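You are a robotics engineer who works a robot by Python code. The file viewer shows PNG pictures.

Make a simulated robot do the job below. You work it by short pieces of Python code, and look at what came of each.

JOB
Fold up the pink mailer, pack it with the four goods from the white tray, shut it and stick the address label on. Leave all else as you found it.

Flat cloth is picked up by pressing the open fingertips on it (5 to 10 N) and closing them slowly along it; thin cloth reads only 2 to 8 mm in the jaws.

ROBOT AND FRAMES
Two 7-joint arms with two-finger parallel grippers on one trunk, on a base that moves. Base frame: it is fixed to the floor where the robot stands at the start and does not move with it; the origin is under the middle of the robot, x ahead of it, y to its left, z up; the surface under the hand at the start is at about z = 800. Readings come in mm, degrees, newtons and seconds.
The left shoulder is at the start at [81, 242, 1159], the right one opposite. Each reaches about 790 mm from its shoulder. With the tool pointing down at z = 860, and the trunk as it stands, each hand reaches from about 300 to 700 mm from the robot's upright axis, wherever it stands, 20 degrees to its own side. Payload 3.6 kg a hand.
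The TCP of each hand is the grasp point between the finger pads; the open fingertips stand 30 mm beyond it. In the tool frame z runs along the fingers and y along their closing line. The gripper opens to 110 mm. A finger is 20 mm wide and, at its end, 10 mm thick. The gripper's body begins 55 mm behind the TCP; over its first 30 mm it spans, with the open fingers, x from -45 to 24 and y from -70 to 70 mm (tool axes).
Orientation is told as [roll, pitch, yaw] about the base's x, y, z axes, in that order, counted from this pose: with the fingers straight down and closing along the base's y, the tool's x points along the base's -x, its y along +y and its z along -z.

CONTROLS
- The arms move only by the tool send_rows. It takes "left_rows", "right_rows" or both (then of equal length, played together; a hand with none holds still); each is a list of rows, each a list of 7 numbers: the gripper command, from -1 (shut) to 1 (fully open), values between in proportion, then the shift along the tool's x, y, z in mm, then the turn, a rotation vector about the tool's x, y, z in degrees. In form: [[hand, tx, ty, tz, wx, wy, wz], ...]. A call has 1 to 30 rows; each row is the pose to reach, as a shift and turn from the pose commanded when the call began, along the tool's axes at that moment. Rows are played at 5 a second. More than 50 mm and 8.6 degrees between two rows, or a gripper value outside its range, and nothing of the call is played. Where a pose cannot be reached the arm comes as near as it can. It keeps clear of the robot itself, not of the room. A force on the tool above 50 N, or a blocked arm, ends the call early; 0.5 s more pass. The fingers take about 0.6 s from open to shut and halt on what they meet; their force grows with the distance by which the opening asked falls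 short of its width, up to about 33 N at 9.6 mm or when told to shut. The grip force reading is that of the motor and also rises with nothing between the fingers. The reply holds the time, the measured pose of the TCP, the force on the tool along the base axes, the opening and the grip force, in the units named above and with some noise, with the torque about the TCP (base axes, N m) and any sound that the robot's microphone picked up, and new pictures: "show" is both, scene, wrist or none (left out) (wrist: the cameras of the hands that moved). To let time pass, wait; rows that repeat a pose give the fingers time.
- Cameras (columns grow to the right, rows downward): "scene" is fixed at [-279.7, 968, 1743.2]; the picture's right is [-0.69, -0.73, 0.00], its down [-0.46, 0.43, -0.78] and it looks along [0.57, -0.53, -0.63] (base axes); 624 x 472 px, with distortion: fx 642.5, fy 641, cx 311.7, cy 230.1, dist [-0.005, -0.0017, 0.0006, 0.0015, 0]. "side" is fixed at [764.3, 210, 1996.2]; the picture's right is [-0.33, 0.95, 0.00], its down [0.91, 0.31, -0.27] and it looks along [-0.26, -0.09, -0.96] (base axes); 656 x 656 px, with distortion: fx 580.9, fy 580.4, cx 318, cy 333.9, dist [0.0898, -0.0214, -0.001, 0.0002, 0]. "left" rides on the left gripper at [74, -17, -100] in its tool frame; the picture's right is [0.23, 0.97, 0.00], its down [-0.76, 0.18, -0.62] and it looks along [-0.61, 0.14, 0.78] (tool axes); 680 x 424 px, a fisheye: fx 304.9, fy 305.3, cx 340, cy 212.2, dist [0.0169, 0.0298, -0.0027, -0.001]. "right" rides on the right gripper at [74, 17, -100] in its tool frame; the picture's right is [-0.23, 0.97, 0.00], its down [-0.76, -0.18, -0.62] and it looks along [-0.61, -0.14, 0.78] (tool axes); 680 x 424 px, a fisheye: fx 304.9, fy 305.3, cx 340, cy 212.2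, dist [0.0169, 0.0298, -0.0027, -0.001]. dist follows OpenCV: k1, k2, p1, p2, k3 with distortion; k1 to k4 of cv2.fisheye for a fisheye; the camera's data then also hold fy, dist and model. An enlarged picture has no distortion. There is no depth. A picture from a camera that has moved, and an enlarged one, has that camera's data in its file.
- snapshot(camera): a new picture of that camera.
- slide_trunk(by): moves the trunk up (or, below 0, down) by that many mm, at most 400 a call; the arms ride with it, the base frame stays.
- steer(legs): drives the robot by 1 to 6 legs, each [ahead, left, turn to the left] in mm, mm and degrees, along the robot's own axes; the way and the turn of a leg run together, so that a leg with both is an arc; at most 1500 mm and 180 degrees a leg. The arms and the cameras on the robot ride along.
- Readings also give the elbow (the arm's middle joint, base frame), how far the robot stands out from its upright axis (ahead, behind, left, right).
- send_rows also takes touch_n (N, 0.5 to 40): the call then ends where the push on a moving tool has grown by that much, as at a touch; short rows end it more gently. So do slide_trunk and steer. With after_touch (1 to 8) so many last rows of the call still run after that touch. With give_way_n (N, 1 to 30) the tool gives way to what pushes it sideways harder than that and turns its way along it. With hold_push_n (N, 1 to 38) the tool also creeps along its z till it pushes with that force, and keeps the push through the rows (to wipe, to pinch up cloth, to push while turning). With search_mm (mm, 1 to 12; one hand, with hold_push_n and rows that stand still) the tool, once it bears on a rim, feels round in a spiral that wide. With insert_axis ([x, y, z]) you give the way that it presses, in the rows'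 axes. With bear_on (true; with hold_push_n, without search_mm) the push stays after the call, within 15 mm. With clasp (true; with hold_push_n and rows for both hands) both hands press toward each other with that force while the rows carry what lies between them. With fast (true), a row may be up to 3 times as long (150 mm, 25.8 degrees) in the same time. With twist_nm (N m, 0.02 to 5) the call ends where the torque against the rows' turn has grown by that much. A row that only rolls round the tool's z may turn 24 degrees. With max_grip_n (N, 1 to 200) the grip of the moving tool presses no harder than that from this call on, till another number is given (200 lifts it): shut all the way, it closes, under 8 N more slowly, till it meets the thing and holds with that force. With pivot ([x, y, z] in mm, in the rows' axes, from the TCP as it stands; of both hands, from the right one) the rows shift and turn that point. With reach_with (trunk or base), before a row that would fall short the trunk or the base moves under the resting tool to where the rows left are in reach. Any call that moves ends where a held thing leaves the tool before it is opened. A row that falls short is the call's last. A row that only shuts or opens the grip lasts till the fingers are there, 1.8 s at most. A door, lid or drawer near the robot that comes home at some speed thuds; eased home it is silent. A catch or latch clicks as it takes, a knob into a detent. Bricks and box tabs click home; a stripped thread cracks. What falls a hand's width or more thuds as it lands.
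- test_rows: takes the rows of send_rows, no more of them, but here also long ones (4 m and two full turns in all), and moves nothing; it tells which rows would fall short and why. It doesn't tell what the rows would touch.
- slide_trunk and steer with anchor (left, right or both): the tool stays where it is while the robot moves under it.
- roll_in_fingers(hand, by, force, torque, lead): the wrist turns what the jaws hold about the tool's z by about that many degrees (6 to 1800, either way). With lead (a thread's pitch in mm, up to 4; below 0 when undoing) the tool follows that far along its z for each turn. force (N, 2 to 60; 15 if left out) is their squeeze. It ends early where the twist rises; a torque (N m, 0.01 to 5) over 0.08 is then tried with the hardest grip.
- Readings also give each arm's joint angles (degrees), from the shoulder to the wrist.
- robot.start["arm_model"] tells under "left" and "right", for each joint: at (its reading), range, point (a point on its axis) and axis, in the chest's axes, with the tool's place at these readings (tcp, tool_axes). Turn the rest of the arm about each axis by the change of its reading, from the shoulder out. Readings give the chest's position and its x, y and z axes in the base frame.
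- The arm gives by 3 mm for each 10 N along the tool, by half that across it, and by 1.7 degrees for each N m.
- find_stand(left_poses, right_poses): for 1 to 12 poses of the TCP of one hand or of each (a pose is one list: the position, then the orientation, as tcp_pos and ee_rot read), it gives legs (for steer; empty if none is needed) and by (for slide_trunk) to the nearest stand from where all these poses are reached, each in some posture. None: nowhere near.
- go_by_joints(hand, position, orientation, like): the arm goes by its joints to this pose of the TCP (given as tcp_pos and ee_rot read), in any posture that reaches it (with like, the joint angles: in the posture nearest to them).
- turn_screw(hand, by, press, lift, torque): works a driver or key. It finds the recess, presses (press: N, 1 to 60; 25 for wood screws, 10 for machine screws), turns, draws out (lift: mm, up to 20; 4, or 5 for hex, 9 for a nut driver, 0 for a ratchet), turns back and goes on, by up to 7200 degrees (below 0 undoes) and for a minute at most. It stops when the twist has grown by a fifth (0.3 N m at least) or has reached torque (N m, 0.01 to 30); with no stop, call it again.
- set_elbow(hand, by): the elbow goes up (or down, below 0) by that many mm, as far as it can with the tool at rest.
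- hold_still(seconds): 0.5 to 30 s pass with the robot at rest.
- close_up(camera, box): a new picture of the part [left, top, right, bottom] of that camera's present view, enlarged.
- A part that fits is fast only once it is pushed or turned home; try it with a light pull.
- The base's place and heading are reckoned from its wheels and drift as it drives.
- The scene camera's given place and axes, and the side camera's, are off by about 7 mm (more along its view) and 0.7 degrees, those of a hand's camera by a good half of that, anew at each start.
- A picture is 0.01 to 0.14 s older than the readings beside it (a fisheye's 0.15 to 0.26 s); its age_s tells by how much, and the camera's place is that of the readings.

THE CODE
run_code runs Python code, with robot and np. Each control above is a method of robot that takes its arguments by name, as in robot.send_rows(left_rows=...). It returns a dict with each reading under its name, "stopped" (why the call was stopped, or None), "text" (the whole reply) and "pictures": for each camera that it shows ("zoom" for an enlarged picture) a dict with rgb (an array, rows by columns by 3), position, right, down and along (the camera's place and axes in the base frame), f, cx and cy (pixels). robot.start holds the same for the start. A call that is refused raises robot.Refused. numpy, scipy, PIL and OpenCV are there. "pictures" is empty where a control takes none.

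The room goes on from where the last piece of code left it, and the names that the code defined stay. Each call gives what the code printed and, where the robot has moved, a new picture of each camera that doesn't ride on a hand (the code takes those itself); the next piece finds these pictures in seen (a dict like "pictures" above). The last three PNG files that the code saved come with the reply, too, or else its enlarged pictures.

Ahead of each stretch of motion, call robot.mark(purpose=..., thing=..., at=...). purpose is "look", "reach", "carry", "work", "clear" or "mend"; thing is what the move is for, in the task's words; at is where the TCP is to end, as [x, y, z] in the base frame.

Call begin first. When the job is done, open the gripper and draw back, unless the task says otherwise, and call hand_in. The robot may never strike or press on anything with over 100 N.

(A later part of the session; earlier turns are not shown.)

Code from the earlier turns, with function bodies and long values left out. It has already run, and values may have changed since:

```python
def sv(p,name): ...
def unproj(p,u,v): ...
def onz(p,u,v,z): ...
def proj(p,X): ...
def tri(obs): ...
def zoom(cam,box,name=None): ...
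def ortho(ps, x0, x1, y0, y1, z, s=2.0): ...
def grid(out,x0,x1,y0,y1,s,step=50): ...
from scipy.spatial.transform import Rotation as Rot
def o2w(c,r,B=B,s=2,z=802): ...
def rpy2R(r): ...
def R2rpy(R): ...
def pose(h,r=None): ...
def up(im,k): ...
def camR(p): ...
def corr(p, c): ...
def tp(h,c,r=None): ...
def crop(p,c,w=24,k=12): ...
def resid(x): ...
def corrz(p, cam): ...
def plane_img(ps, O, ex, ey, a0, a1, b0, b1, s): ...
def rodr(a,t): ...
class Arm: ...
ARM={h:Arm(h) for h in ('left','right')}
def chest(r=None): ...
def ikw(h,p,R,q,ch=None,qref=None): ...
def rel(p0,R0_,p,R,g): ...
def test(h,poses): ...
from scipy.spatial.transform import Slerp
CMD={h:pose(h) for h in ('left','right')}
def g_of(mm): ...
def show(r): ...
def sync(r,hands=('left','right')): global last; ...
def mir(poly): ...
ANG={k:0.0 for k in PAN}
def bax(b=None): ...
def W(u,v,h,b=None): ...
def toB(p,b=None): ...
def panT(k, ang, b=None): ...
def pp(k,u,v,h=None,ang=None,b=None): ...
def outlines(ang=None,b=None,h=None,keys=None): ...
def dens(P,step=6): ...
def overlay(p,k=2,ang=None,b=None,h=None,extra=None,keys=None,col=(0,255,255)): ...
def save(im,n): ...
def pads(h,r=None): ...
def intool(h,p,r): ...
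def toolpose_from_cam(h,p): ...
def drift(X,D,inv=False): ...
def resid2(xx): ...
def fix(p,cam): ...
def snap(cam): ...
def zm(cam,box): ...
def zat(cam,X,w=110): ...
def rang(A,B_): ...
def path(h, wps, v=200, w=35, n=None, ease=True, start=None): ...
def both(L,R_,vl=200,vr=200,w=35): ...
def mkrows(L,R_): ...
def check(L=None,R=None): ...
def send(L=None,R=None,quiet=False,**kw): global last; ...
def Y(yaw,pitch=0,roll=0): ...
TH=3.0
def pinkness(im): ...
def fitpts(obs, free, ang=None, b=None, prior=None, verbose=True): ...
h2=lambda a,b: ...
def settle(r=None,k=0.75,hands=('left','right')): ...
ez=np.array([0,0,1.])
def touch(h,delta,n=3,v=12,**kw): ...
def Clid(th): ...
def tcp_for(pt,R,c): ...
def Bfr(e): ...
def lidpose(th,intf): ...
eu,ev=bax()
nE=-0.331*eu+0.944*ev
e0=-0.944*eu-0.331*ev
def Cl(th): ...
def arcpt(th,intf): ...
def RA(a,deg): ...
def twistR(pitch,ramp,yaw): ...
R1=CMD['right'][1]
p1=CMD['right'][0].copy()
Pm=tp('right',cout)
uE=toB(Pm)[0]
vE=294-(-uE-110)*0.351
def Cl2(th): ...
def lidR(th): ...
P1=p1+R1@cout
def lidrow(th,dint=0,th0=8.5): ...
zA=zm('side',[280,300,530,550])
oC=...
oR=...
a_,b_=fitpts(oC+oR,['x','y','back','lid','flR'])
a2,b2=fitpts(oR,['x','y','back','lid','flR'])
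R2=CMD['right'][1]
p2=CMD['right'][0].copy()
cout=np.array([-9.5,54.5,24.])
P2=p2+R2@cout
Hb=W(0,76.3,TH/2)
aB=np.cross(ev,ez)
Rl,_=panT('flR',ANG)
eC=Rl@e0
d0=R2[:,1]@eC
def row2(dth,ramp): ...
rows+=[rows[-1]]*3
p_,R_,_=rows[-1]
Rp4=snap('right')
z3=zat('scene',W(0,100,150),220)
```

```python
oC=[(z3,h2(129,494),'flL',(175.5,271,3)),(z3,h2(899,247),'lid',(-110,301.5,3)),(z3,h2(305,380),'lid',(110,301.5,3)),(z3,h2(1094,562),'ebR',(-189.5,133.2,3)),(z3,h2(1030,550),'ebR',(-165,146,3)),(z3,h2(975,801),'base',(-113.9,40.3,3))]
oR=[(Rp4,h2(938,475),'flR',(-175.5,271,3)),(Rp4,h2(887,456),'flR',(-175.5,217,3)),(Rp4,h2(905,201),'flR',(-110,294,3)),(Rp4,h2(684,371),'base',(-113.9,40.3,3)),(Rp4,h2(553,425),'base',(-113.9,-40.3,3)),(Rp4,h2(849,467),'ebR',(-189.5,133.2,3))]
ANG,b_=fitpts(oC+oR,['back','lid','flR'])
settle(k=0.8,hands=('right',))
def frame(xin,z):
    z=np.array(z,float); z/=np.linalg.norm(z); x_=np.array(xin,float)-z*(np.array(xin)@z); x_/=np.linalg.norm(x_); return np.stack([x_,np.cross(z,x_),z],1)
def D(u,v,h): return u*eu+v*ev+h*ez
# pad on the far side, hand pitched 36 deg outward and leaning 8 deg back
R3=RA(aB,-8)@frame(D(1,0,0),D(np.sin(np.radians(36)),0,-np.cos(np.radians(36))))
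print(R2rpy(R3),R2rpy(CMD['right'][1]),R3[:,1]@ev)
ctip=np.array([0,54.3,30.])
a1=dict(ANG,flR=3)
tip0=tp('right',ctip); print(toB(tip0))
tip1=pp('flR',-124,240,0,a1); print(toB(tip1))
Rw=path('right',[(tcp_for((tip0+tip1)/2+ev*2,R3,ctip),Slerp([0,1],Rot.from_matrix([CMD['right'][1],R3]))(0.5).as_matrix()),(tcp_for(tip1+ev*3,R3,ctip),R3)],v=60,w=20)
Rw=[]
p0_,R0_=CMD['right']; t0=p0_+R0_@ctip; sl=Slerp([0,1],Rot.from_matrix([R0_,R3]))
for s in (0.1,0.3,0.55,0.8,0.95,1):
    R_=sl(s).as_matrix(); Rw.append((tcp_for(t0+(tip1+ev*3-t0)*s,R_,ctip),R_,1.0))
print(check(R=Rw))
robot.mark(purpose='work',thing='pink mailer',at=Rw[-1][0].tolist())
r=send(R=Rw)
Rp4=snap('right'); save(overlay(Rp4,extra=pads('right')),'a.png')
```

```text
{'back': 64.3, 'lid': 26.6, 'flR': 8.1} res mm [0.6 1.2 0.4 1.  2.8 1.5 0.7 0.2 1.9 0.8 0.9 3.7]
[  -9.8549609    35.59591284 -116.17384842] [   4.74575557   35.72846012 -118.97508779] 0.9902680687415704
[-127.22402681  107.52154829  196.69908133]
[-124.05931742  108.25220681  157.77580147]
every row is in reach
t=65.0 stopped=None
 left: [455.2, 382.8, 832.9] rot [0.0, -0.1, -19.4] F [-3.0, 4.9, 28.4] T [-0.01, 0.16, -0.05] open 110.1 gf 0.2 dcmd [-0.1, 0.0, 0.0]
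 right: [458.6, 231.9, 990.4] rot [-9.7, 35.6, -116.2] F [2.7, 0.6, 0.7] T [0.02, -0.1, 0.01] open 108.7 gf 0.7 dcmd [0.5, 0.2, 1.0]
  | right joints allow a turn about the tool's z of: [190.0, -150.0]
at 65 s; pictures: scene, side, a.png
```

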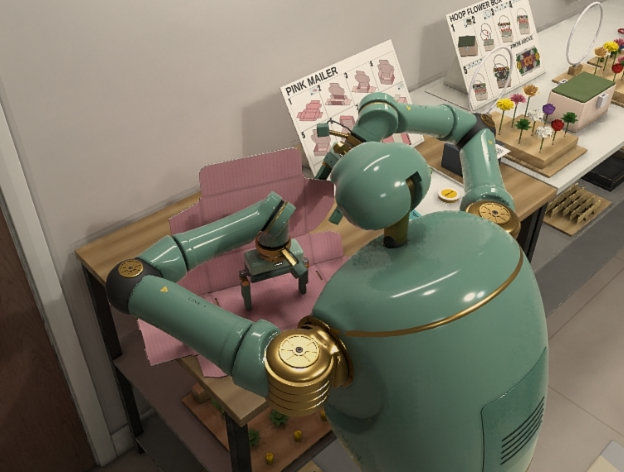

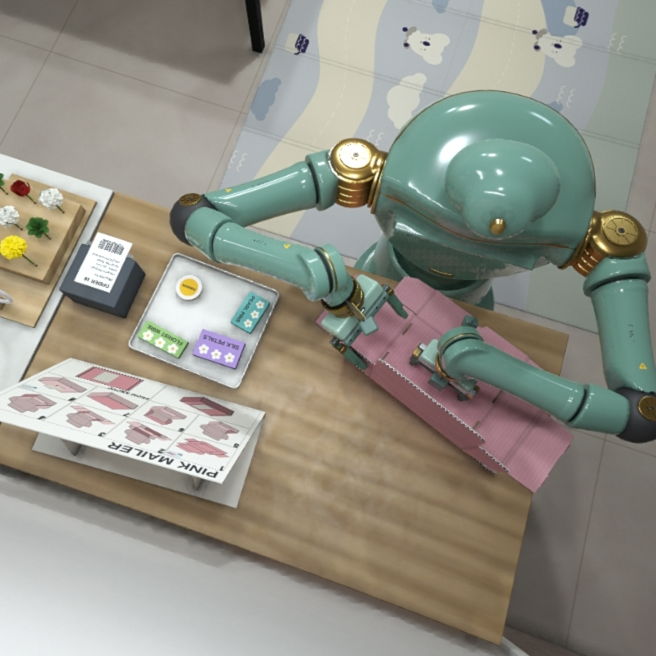

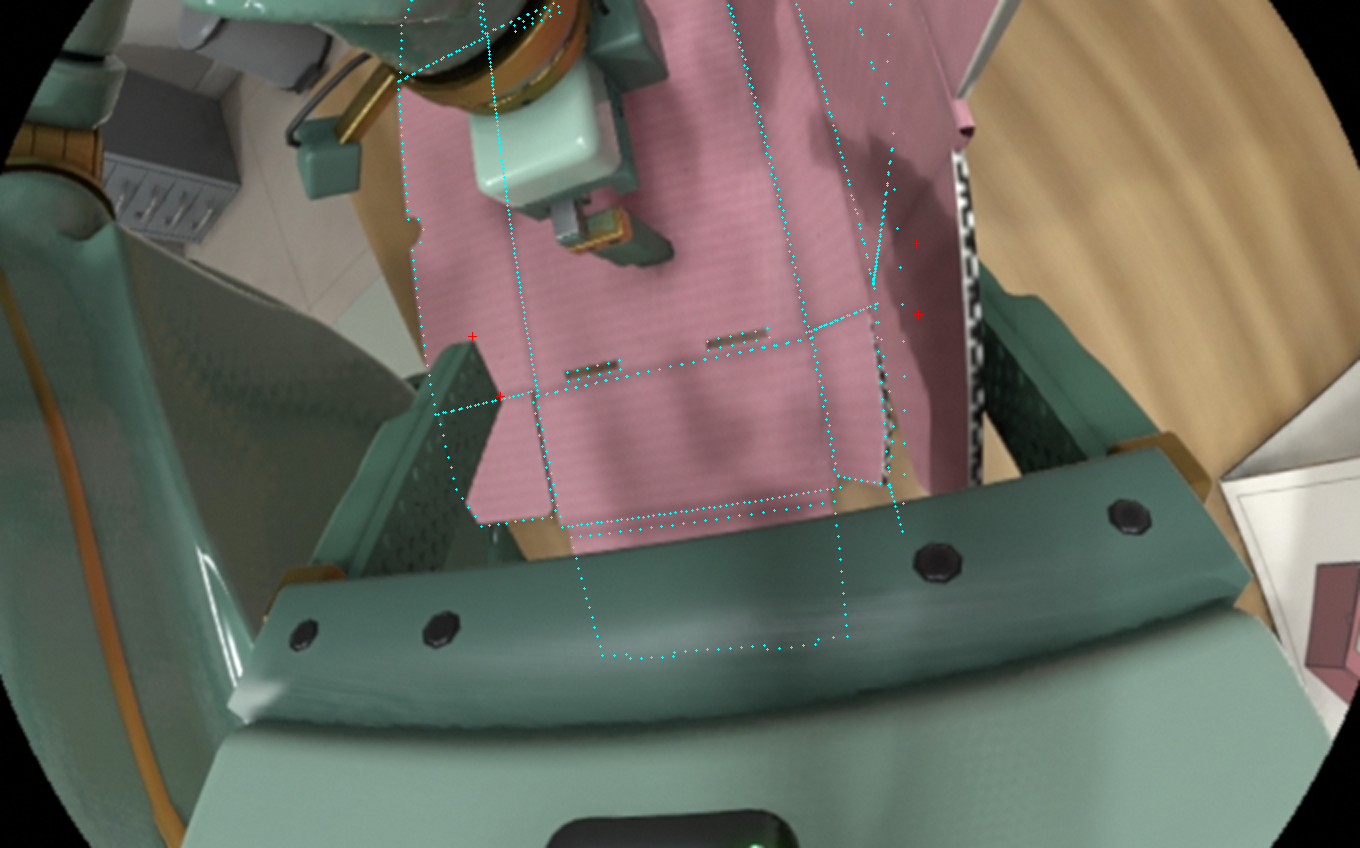

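```python
robot.mark(purpose='work',thing='pink mailer',at=pose('right')[0].tolist())
r=robot.slide_trunk(by=165,anchor='both'); last=r; show(r); print(r['left_joint angles'],r['right_joint angles'],r['chest position'])
Rp4=snap('right'); save(overlay(Rp4,extra=pads('right')),'a.png')
z3=zat('scene',W(0,100,150),220); save(overlay(z3),'c.png')
```

```text
t=68.0 stopped=None
 left: [455.3, 382.7, 832.9] rot [0.0, -0.1, -19.4] F [-1.7, 5.6, 27.0] T [0.09, 0.14, -0.11] open 110.2 gf 0.0 dcmd [0.0, -0.1, 0.0]
 right: [457.7, 231.9, 990.5] rot [-10.1, 35.6, -116.4] F [0.9, -1.2, -0.8] T [-0.06, -0.01, -0.04] open 108.7 gf 0.7 dcmd [-0.4, 0.2, 1.1]
[90.6, 19.5, -103.2, 101.4, -130.0, 90.5, -141.8] [90.8, 53.8, -81.8, 123.5, -105.4, 67.2, -17.9] [83.7, 334.9, 1164.6]
at 68 s; pictures: scene, side, a.png, c.png
```

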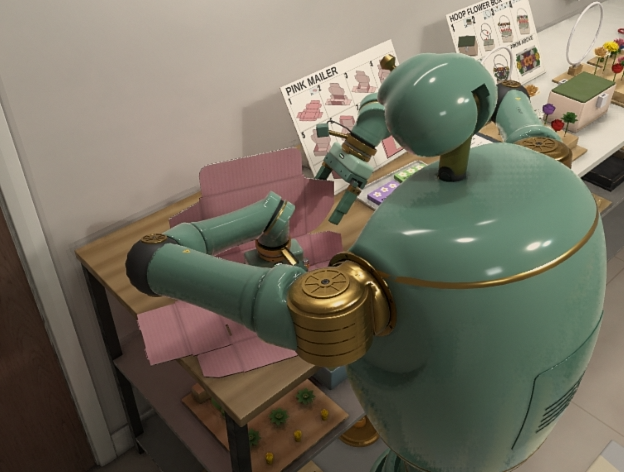

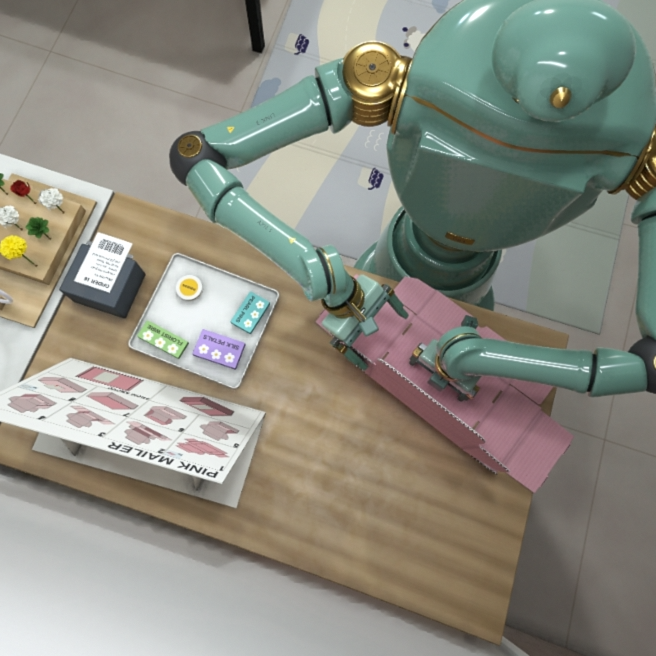

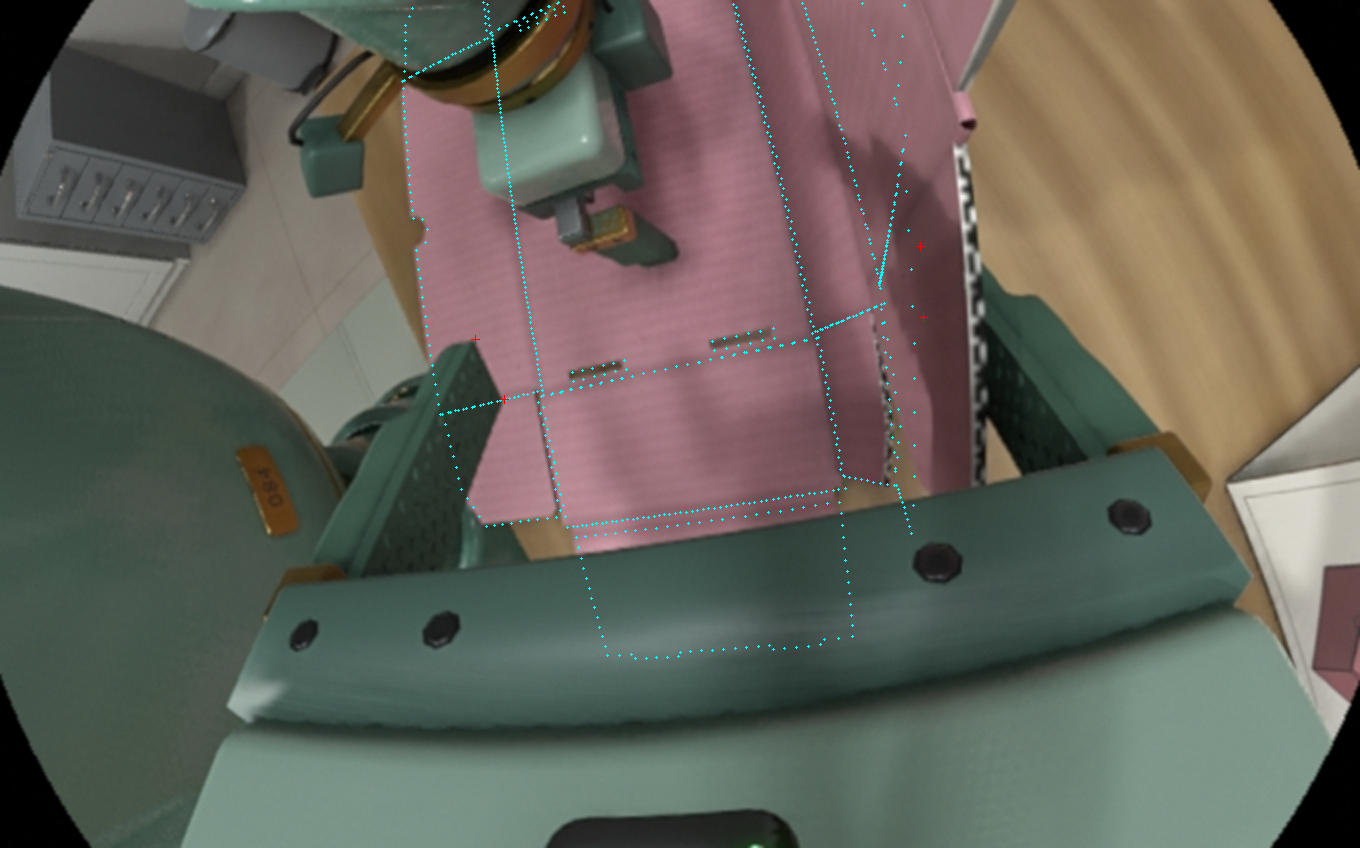

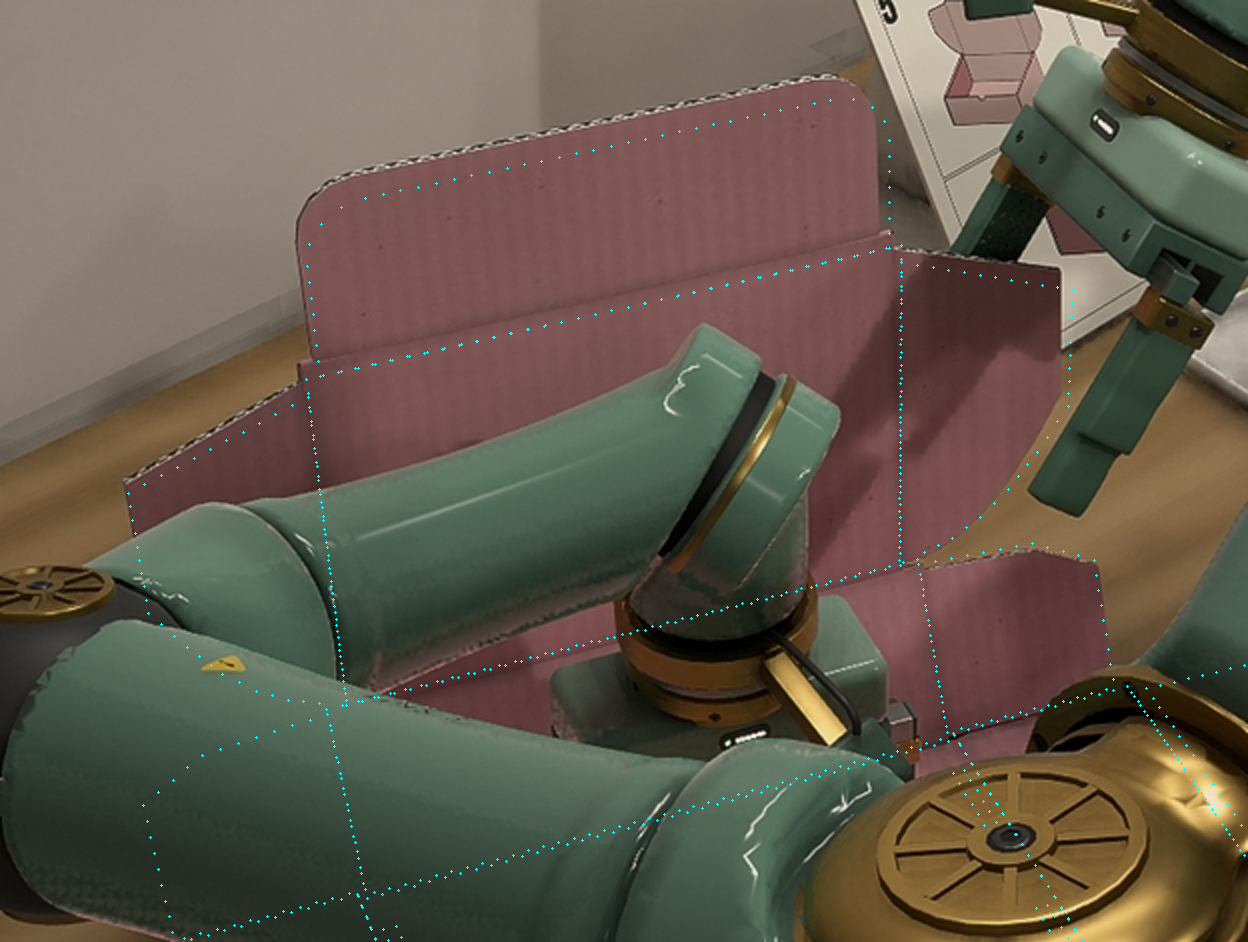

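```python
ANG.update(back=66,lid=21,flR=8)
pLm,RLm=pose('left'); RL=Y(-19.4); CMD['left']=(pLm-ez*8.0,RL)
piv=np.array([10,0,30.]); Lp_=pLm+RL@piv; aL=RL[:,1]*-1
def Lrow(lam,depth):
    R_=RA(np.cross(ez,RL[:,0]),lam)@RL; return (tcp_for(Lp_-ez*depth,R_,piv),R_,1.0)
Lw=[Lrow(l,8-2.5*l/42) for l in (2,7,13,20,27,33,38,41,42)]
R4=CMD['right'][1]; T4=CMD['right'][0]+R4@ctip
def row4(d,lean):
    R_=RA(aB,-lean)@R4; return (tcp_for(Hb+RA(aB,d)@(T4-Hb),R_,ctip),R_,1.0)
Rw=[row4(d,d*0.1) for d in (0,0,1,4,8,13,18,23,28,33,37,40,41,41,41,41)]
print(check(Lw,Rw)); print(toB(Lw[-1][0]+Lw[-1][1]@np.array([0,0,-190.])),toB(Rw[-1][0]+Rw[-1][1]@np.array([9.5,-55,30.])),toB(Rw[-1][0]+Rw[-1][1]@np.array([9.5,55,30.])))
a_=dict(ANG,back=107); print(toB(np.array([pp('tuck',-105,347,3,a_),pp('tuck',-83,369,3,a_),pp('lid',-110,301,3,a_)])))
p_,R_,_=Rw[-1]; print(((np.array([pp('tuck',-105,347,3,a_),pp('tuck',-83,369,3,a_),pp('lid',-110,301,3,a_),pp('flR',-175,271,3,a_)])-p_)@R_).round())
```

```text
left hand would fall short: row 7, 8, 9, 10, 11, 12, 13, 14, 15, 16 (row 7: joint 5 at its end (1 is at the shoulder); short by 4.0 mm and 6.0 degrees; another posture of the arm reaches the last pose; with reach_with the robot looks for a place from which the rows are in reach)
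[  -3.71781699 -144.11607545  167.58316767] [-116.37365597 -105.54859136  170.74476669] [-116.37365597    2.00756468  147.68672477]
[[-105.          -67.29484471  226.51306897]
 [ -83.          -80.83939716  243.84930554]
 [-110.          -38.97441684  190.2645743 ]]
[[ 55. -29. -14.]
 [ 82. -46. -12.]
 [ 34.   6.   7.]
 [-33.  23. -10.]]
at 68 s; pictures: scene, side
```

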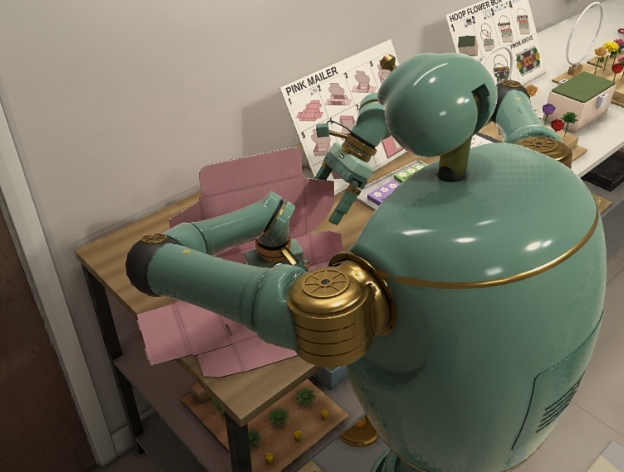

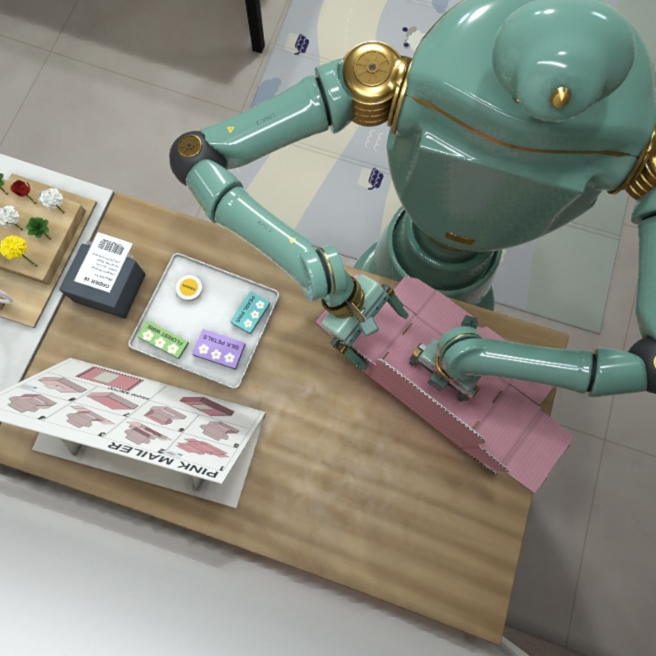

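```python
def model_off(h,r=None):
    r=r or last; c,Rc=chest(r); x_,R_,P,_=ARM[h].fk(r[h+'_joint angles']); pm,Rm=pose(h,r)
    return pm-(c+Rc@x_), rang(Rc@R_,Rm), np.array(r[h+'_elbow'])-(c+Rc@P[3])
print(model_off('left'),model_off('right'),last['left_elbow'])
a_=dict(ANG,back=108); lidpts=np.vstack([dens(v,10) for k,v in outlines(a_,keys=['lid','tuck','flL']).items()])
def segd(P,a,b):
    t=np.clip((P-a)@(b-a)/((b-a)@(b-a)),0,1); return np.linalg.norm(P-a-t[:,None]*(b-a),axis=1).min()
off=model_off('left')[0]
for lam,dv in ((32,0),(38,0),(42,0),(30,-45)):
    p_,R_,_=Lrow(lam,0); p_=p_+ev*dv
    for q3 in (-100,-115,-130):
        q=np.array(last['left_joint angles']); qr=q.copy(); qr[2]=q3; qr[1]+=(-100-q3)*0.6
        q,ep,er,el=ikw('left',p_-off,R_,q,qref=qr); wr=p_+R_@np.array([0,0,-190.])
        print(lam,dv,q.round(),round(ep,1),el.round(),'fore',round(segd(lidpts,wr,el)),'hand',round(segd(lidpts,wr,p_)))
```

```text
(array([18.57655897,  0.76836367, -8.43109906]), np.float64(1.2101003105100459), array([ 3.39222466,  0.59426445, -2.26246552])) (array([21.42495838,  0.96644043, -7.9582163 ]), np.float64(1.2389800316647206), array([ 5.9028869 ,  3.50131274, -3.13526359])) [378.6, 656.1, 1104.4]
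32 0 [ 103.   19. -127.  124. -164.   76.  -94.] 8.7 [ 379.  659. 1160.] fore 39 hand 54
32 0 [ 103.   19. -128.  124. -164.   75.  -93.] 8.2 [ 380.  657. 1162.] fore 39 hand 54
32 0 [ 104.   18. -128.  124. -164.   75.  -92.] 7.6 [ 380.  655. 1165.] fore 39 hand 54
38 0 [ 115.    5. -143.  127. -164.   71.  -66.] 33.3 [ 385.  589. 1219.] fore 47 hand 74
38 0 [ 115.    5. -143.  127. -164.   71.  -65.] 33.2 [ 384.  588. 1220.] fore 47 hand 74
38 0 [ 115.    5. -143.  127. -164.   71.  -65.] 33.1 [ 384.  587. 1220.] fore 47 hand 74
42 0 [ 119.   -6. -147.  129. -164.   72.  -49.] 29.1 [ 376.  530. 1243.] fore 53 hand 80
42 0 [ 119.   -6. -147.  129. -164.   72.  -49.] 28.9 [ 376.  530. 1243.] fore 53 hand 80
42 0 [ 120.   -6. -147.  129. -164.   72.  -49.] 28.7 [ 376.  529. 1243.] fore 53 hand 80
30 -45 [ 107.   17. -133.  132. -164.   77.  -84.] 15.4 [ 382.  647. 1181.] fore 66 hand 78
30 -45 [ 108.   16. -134.  132. -164.   77.  -84.] 15.1 [ 382.  645. 1183.] fore 66 hand 78
30 -45 [ 108.   16. -134.  132. -164.   76.  -83.] 14.8 [ 382.  644. 1185.] fore 66 hand 78
at 68 s; pictures: none, as the robot has not moved
```

```python
oC=[(z3,h2(124,482),'flL',(175.5,271,3)),(z3,h2(891,233),'lid',(-110,301.5,3)),(z3,h2(298,364),'lid',(110,301.5,3)),(z3,h2(1097,564),'ebR',(-189.5,133.2,3)),(z3,h2(1033,552),'ebR',(-165,146,3)),(z3,h2(1059,270),'flR',(-175.5,271,3)),(z3,h2(1060,395),'flR',(-175.5,217,3))]
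oR=[(Rp4,h2(955,147),'flR',(-110,294,3)),(Rp4,h2(742,337),'base',(-113.9,40.3,3)),(Rp4,h2(596,368),'base',(-113.9,-40.3,3)),(Rp4,h2(884,484),'ebR',(-189.5,133.2,3))]
ANG,b_=fitpts(oC+oR,['back','lid','flR'])
sp,cp=np.sin(np.radians(36)),np.cos(np.radians(36))
def pinchR(back,lid,fl=0):
    a=dict(back=back,lid=lid,flR=fl); Rl,_=panT('flR',a)
    R_=Rl@frame(D(cp,sp,0),D(sp,-cp,0)); tip=pp('flR',-123,240,TH/2,a)
    return tcp_for(tip,R_,(0,0,30)),R_
pP,RPn=pinchR(ANG['back'],ANG['lid']-1,3); print(RPn[:,1]@ev,R2rpy(RPn),toB(pP))
settle(hands=('right',))
p0_,R0_=CMD['right']; sl=Slerp([0,1],Rot.from_matrix([R0_,RPn])); f0=p0_+R0_@np.array([0,54.3,30]); f1=pP+RPn@np.array([0,1.5,30])
print(toB(f0),toB(f1))
Rw=[]
for s,o in ((0.1,98),(0.3,78),(0.5,56),(0.7,34),(0.9,16),(1,6)):
    R_=sl(s).as_matrix(); Rw.append((tcp_for(f0+(f1-f0)*s,R_,(0,o/2,30)),R_,g_of(o)))
Rw+=[(pP,RPn,-1.0)]*2
Lw=[Lrow(l,8-0.5*l/18) for l in (1,4,8,12,15,17,18)]
print(check(Lw,Rw))
robot.mark(purpose='reach',thing='pink mailer',at=pP.tolist())
r=send(Lw,Rw)
Rp4=snap('right'); save(overlay(Rp4,extra=pads('right')),'a.png')
z3=zat('scene',W(0,100,150),220); save(overlay(z3),'c.png')
```

```text
{'back': 66.8, 'lid': 19.7, 'flR': 3.7} res mm [0.8 1.2 0.5 1.2 2.9 1.1 1.4 1.3 1.2 1.8 2.1]
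0.9955702412556698 [  -5.51511429   35.63876044 -116.62927661] [-140.59157534  113.10436844  183.1759463 ]
[-124.0266554   110.90601616  158.5422199 ] [-123.06068789  113.61944581  158.79044486]
every row is in reach
t=69.7 stopped=None
 left: [446.0, 385.8, 833.6] rot [0.0, -18.2, -19.4] F [-0.1, 5.7, 23.8] T [0.09, 0.04, -0.03] open 110.1 gf 0.1 dcmd [-0.1, -0.1, 6.6]
 right: [508.5, 215.2, 982.6] rot [-6.0, 35.8, -117.0] F [-0.5, 0.3, 1.3] T [0.07, 0.14, 0.0] open 2.3 gf 33.0 dcmd [1.1, 0.7, -0.6]
  | left joints allow a turn about the tool's z of: [90.0, -310.0]
  | right joints allow a turn about the tool's z of: [230.0, -140.0]
at 70 s; pictures: scene, side, a.png, c.png
```

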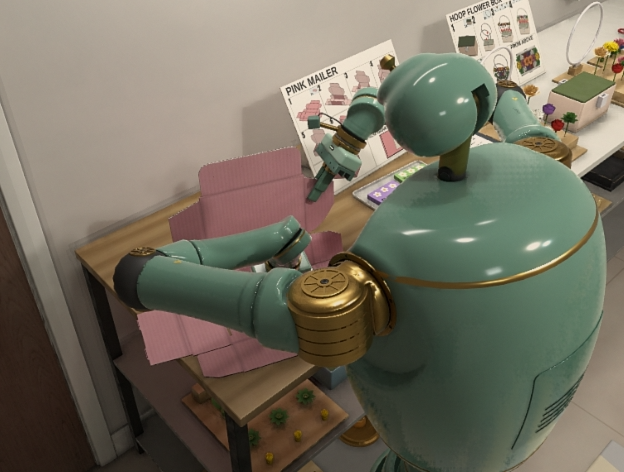

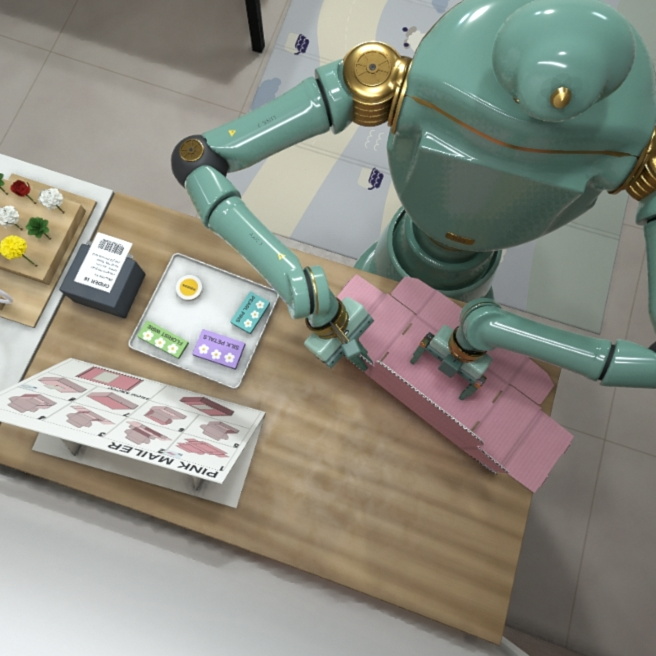

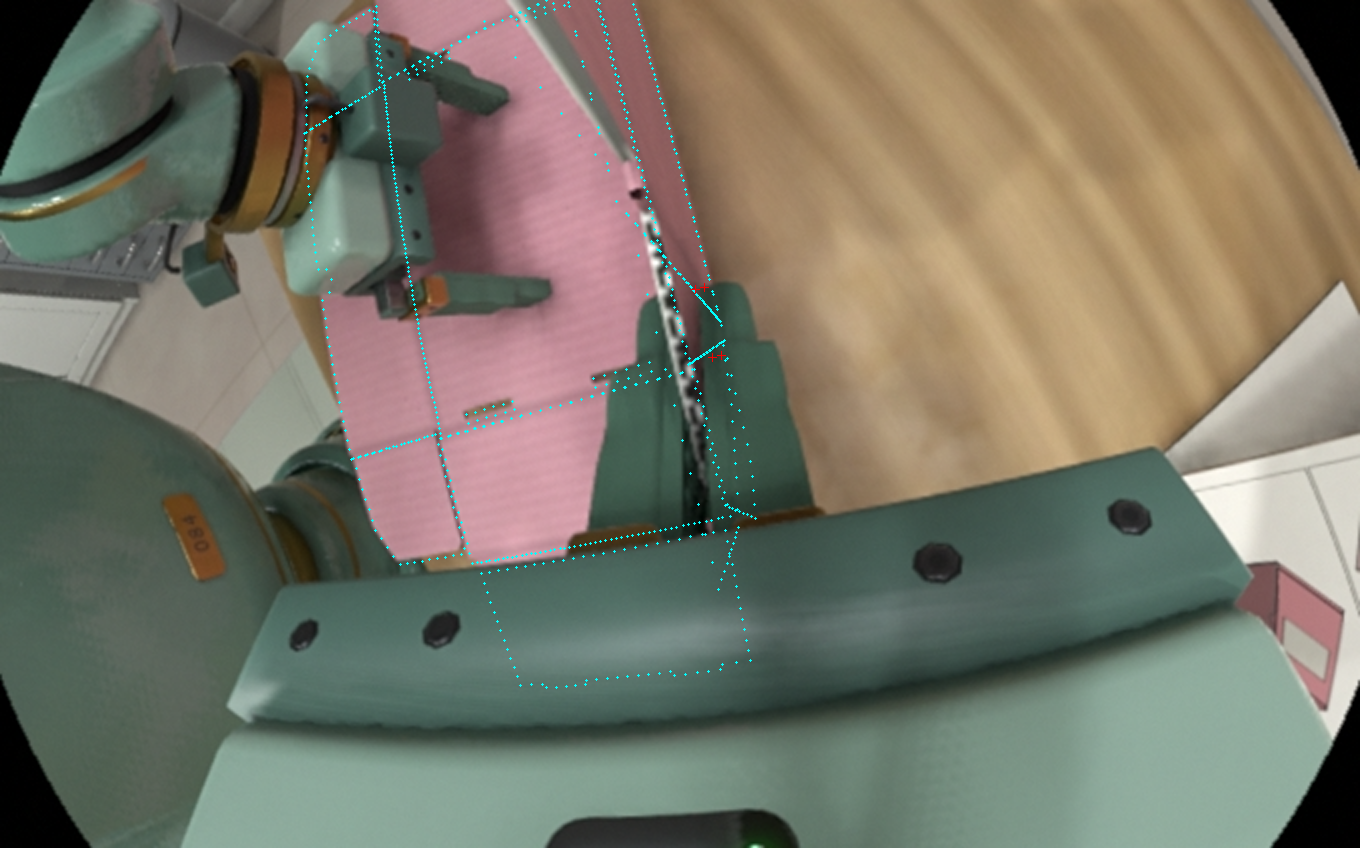

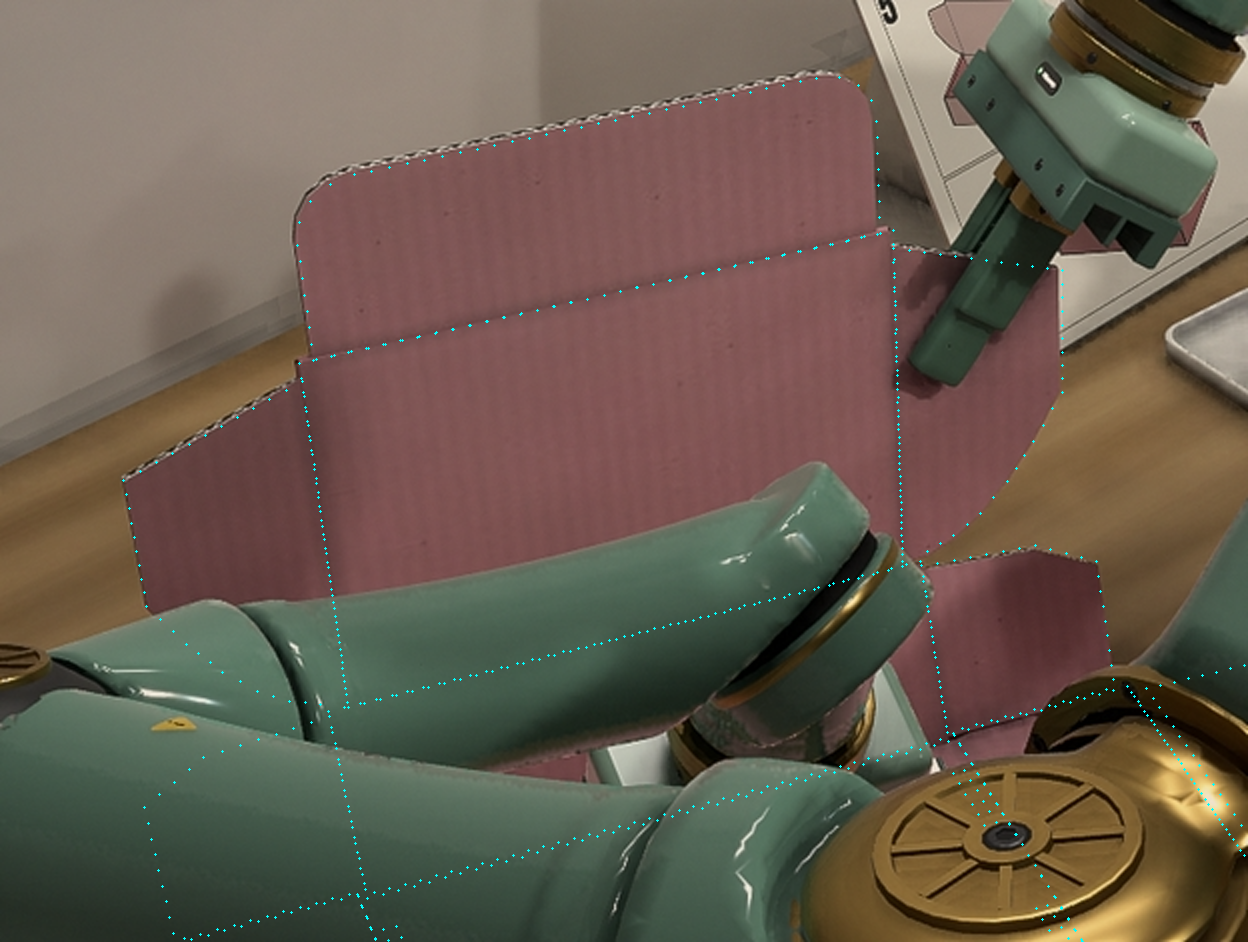

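```python
b0,l0=ANG['back'],ANG['lid']-1
Rw=[]
for s in (0.04,0.14,0.28,0.43,0.58,0.73,0.86,0.96,1):
    p_,R_=pinchR(b0+(110-b0)*s,l0+(-22-l0)*s,3-3*s); Rw.append((p_,R_,-1.0))
Rw+=[Rw[-1]]*3
print(check(R=Rw))
robot.mark(purpose='work',thing='pink mailer',at=Rw[-1][0].tolist())
r=send(R=Rw)
ANG.update(back=105,lid=-14,flR=0)
Rp4=snap('right'); save(overlay(Rp4,extra=pads('right')),'a.png')
z3=zat('scene',W(0,60,150),220); save(overlay(z3),'c.png')
```

```text
every row is in reach
t=72.2 stopped=None
 left: [445.9, 385.6, 833.6] rot [0.0, -18.0, -19.5] F [-2.5, 5.5, 25.1] T [0.06, 0.07, -0.08] open 110.1 gf 0.0 dcmd [-0.2, -0.3, 6.6]
 right: [456.7, 234.5, 988.4] rot [-0.3, 36.2, -111.0] F [5.2, -1.9, 1.1] T [-0.4, -0.68, -0.2] open 2.2 gf 32.6 dcmd [4.2, -0.4, 3.5]
  | left_mean force: [-1.03, 5.7, 24.89]
  | right_mean force: [4.49, -2.15, 1.82]
  | right joints allow a turn about the tool's z of: [230.0, -160.0]
at 72 s; pictures: scene, side, a.png, c.png
```

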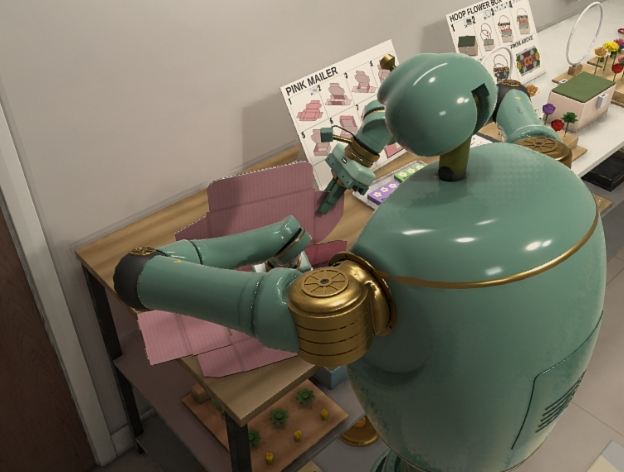

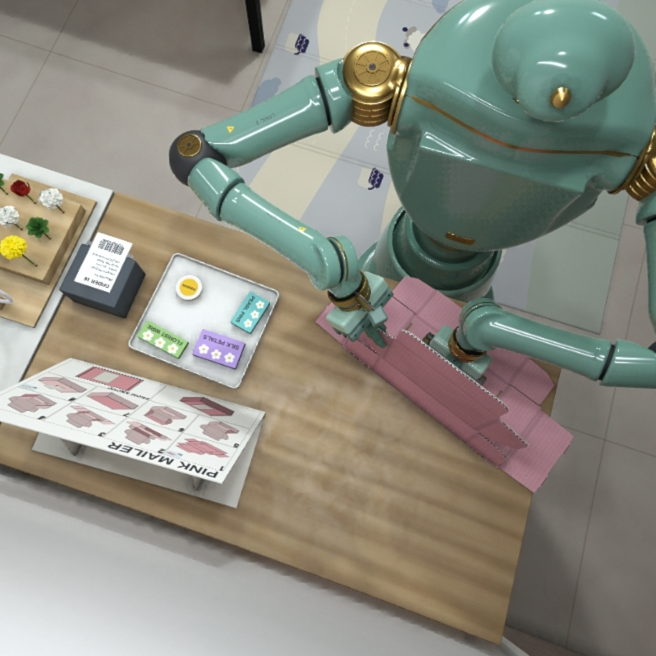

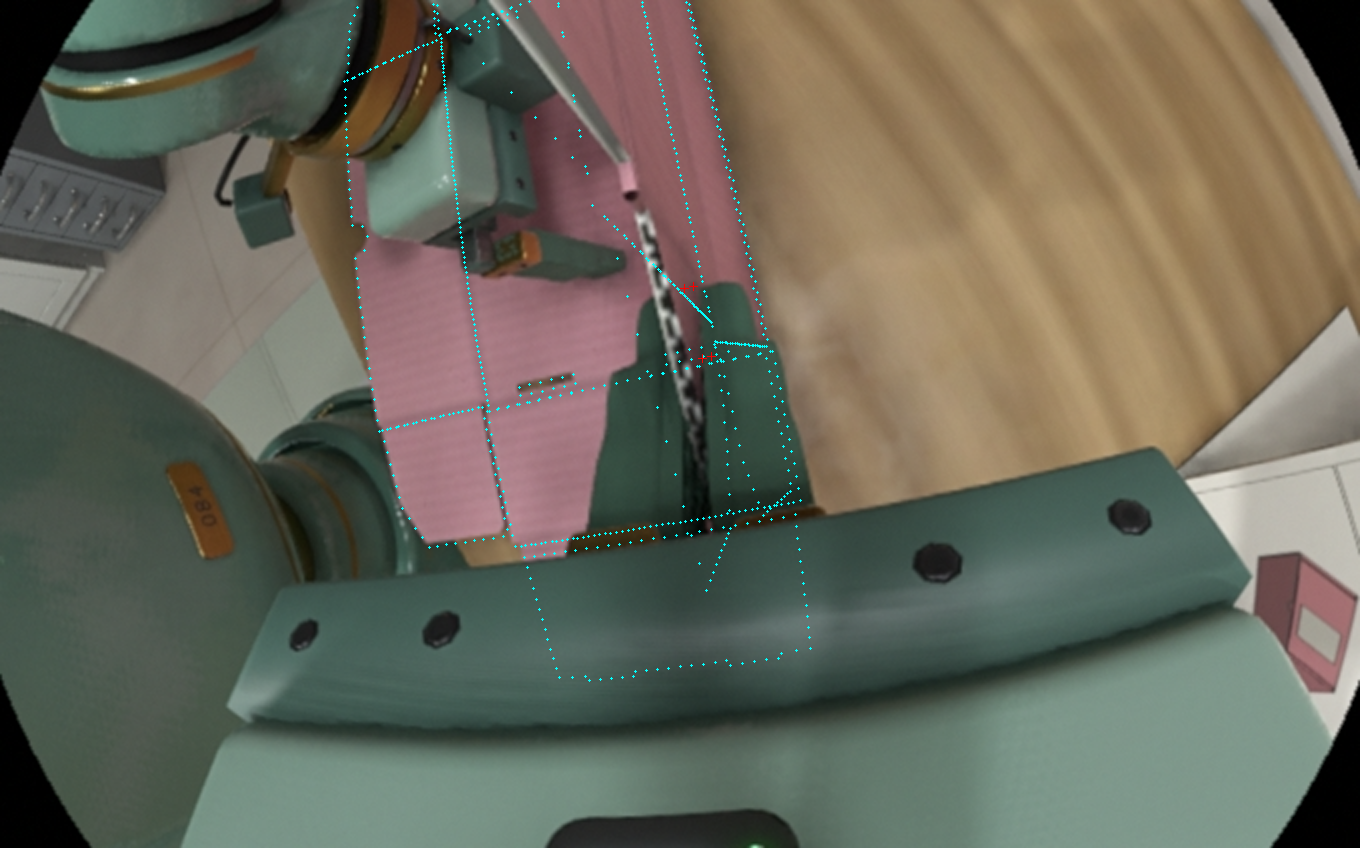

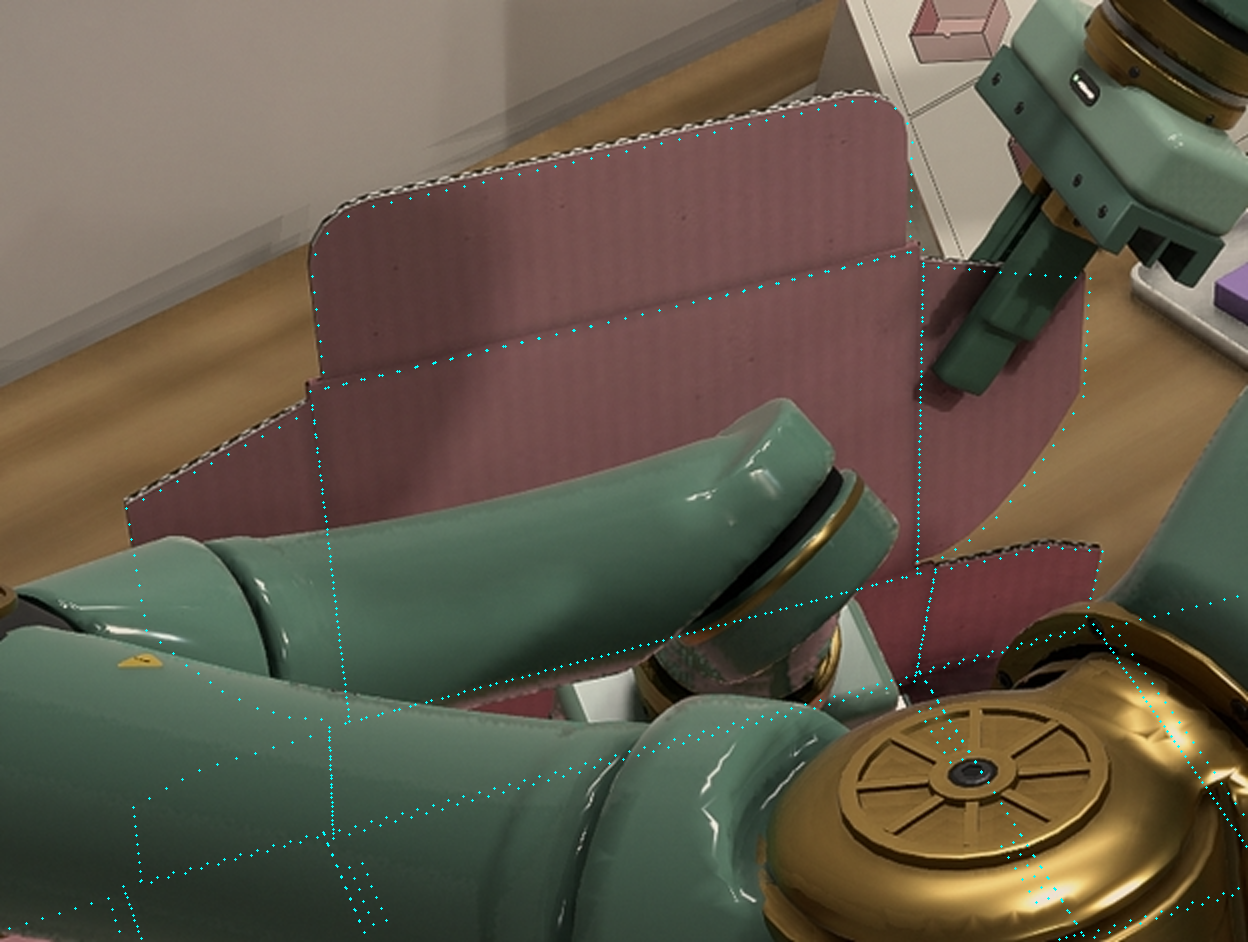

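```python
Rw=[]
for b_,l_ in ((112,-26),(114,-31),(114,-31),(111,-28),(104,-21),(96,-13),(90,-7),(88,-5)):
    p_,R_=pinchR(b_,l_,0); Rw.append((p_,R_,-1.0))
Rw+=[(p_,R_,g_of(30)),(p_,R_,g_of(50)),(p_,R_,g_of(50))]
robot.mark(purpose='work',thing='pink mailer',at=p_.tolist())
r=send(R=Rw)
ANG.update(back=88,lid=-5,flR=0)
Rp4=snap('right'); save(overlay(Rp4,extra=pads('right')),'a.png')
z3=zat('scene',W(0,60,150),220); save(overlay(z3),'c.png')
zA=zm('side',[310,280,530,500]); save(overlay(zA),'b.png')
```

```text
t=74.7 stopped=None
 left: [445.8, 385.6, 833.6] rot [0.0, -18.1, -19.5] F [-0.4, 4.7, 23.9] T [0.09, 0.08, -0.03] open 110.1 gf 0.0 dcmd [-0.3, -0.3, 6.6]
 right: [487.9, 222.0, 989.6] rot [-8.5, 35.8, -115.5] F [0.2, 0.0, 0.4] T [-0.01, -0.02, 0.03] open 50.4 gf 0.4 dcmd [-0.4, 0.4, 1.0]
  | left_mean force: [-0.45, 4.67, 24.06]
  | right_mean force: [0.59, 0.01, -0.13]
  | right joints allow a turn about the tool's z of: [240.0, -140.0]
at 75 s; pictures: scene, side, a.png, c.png, b.png
```

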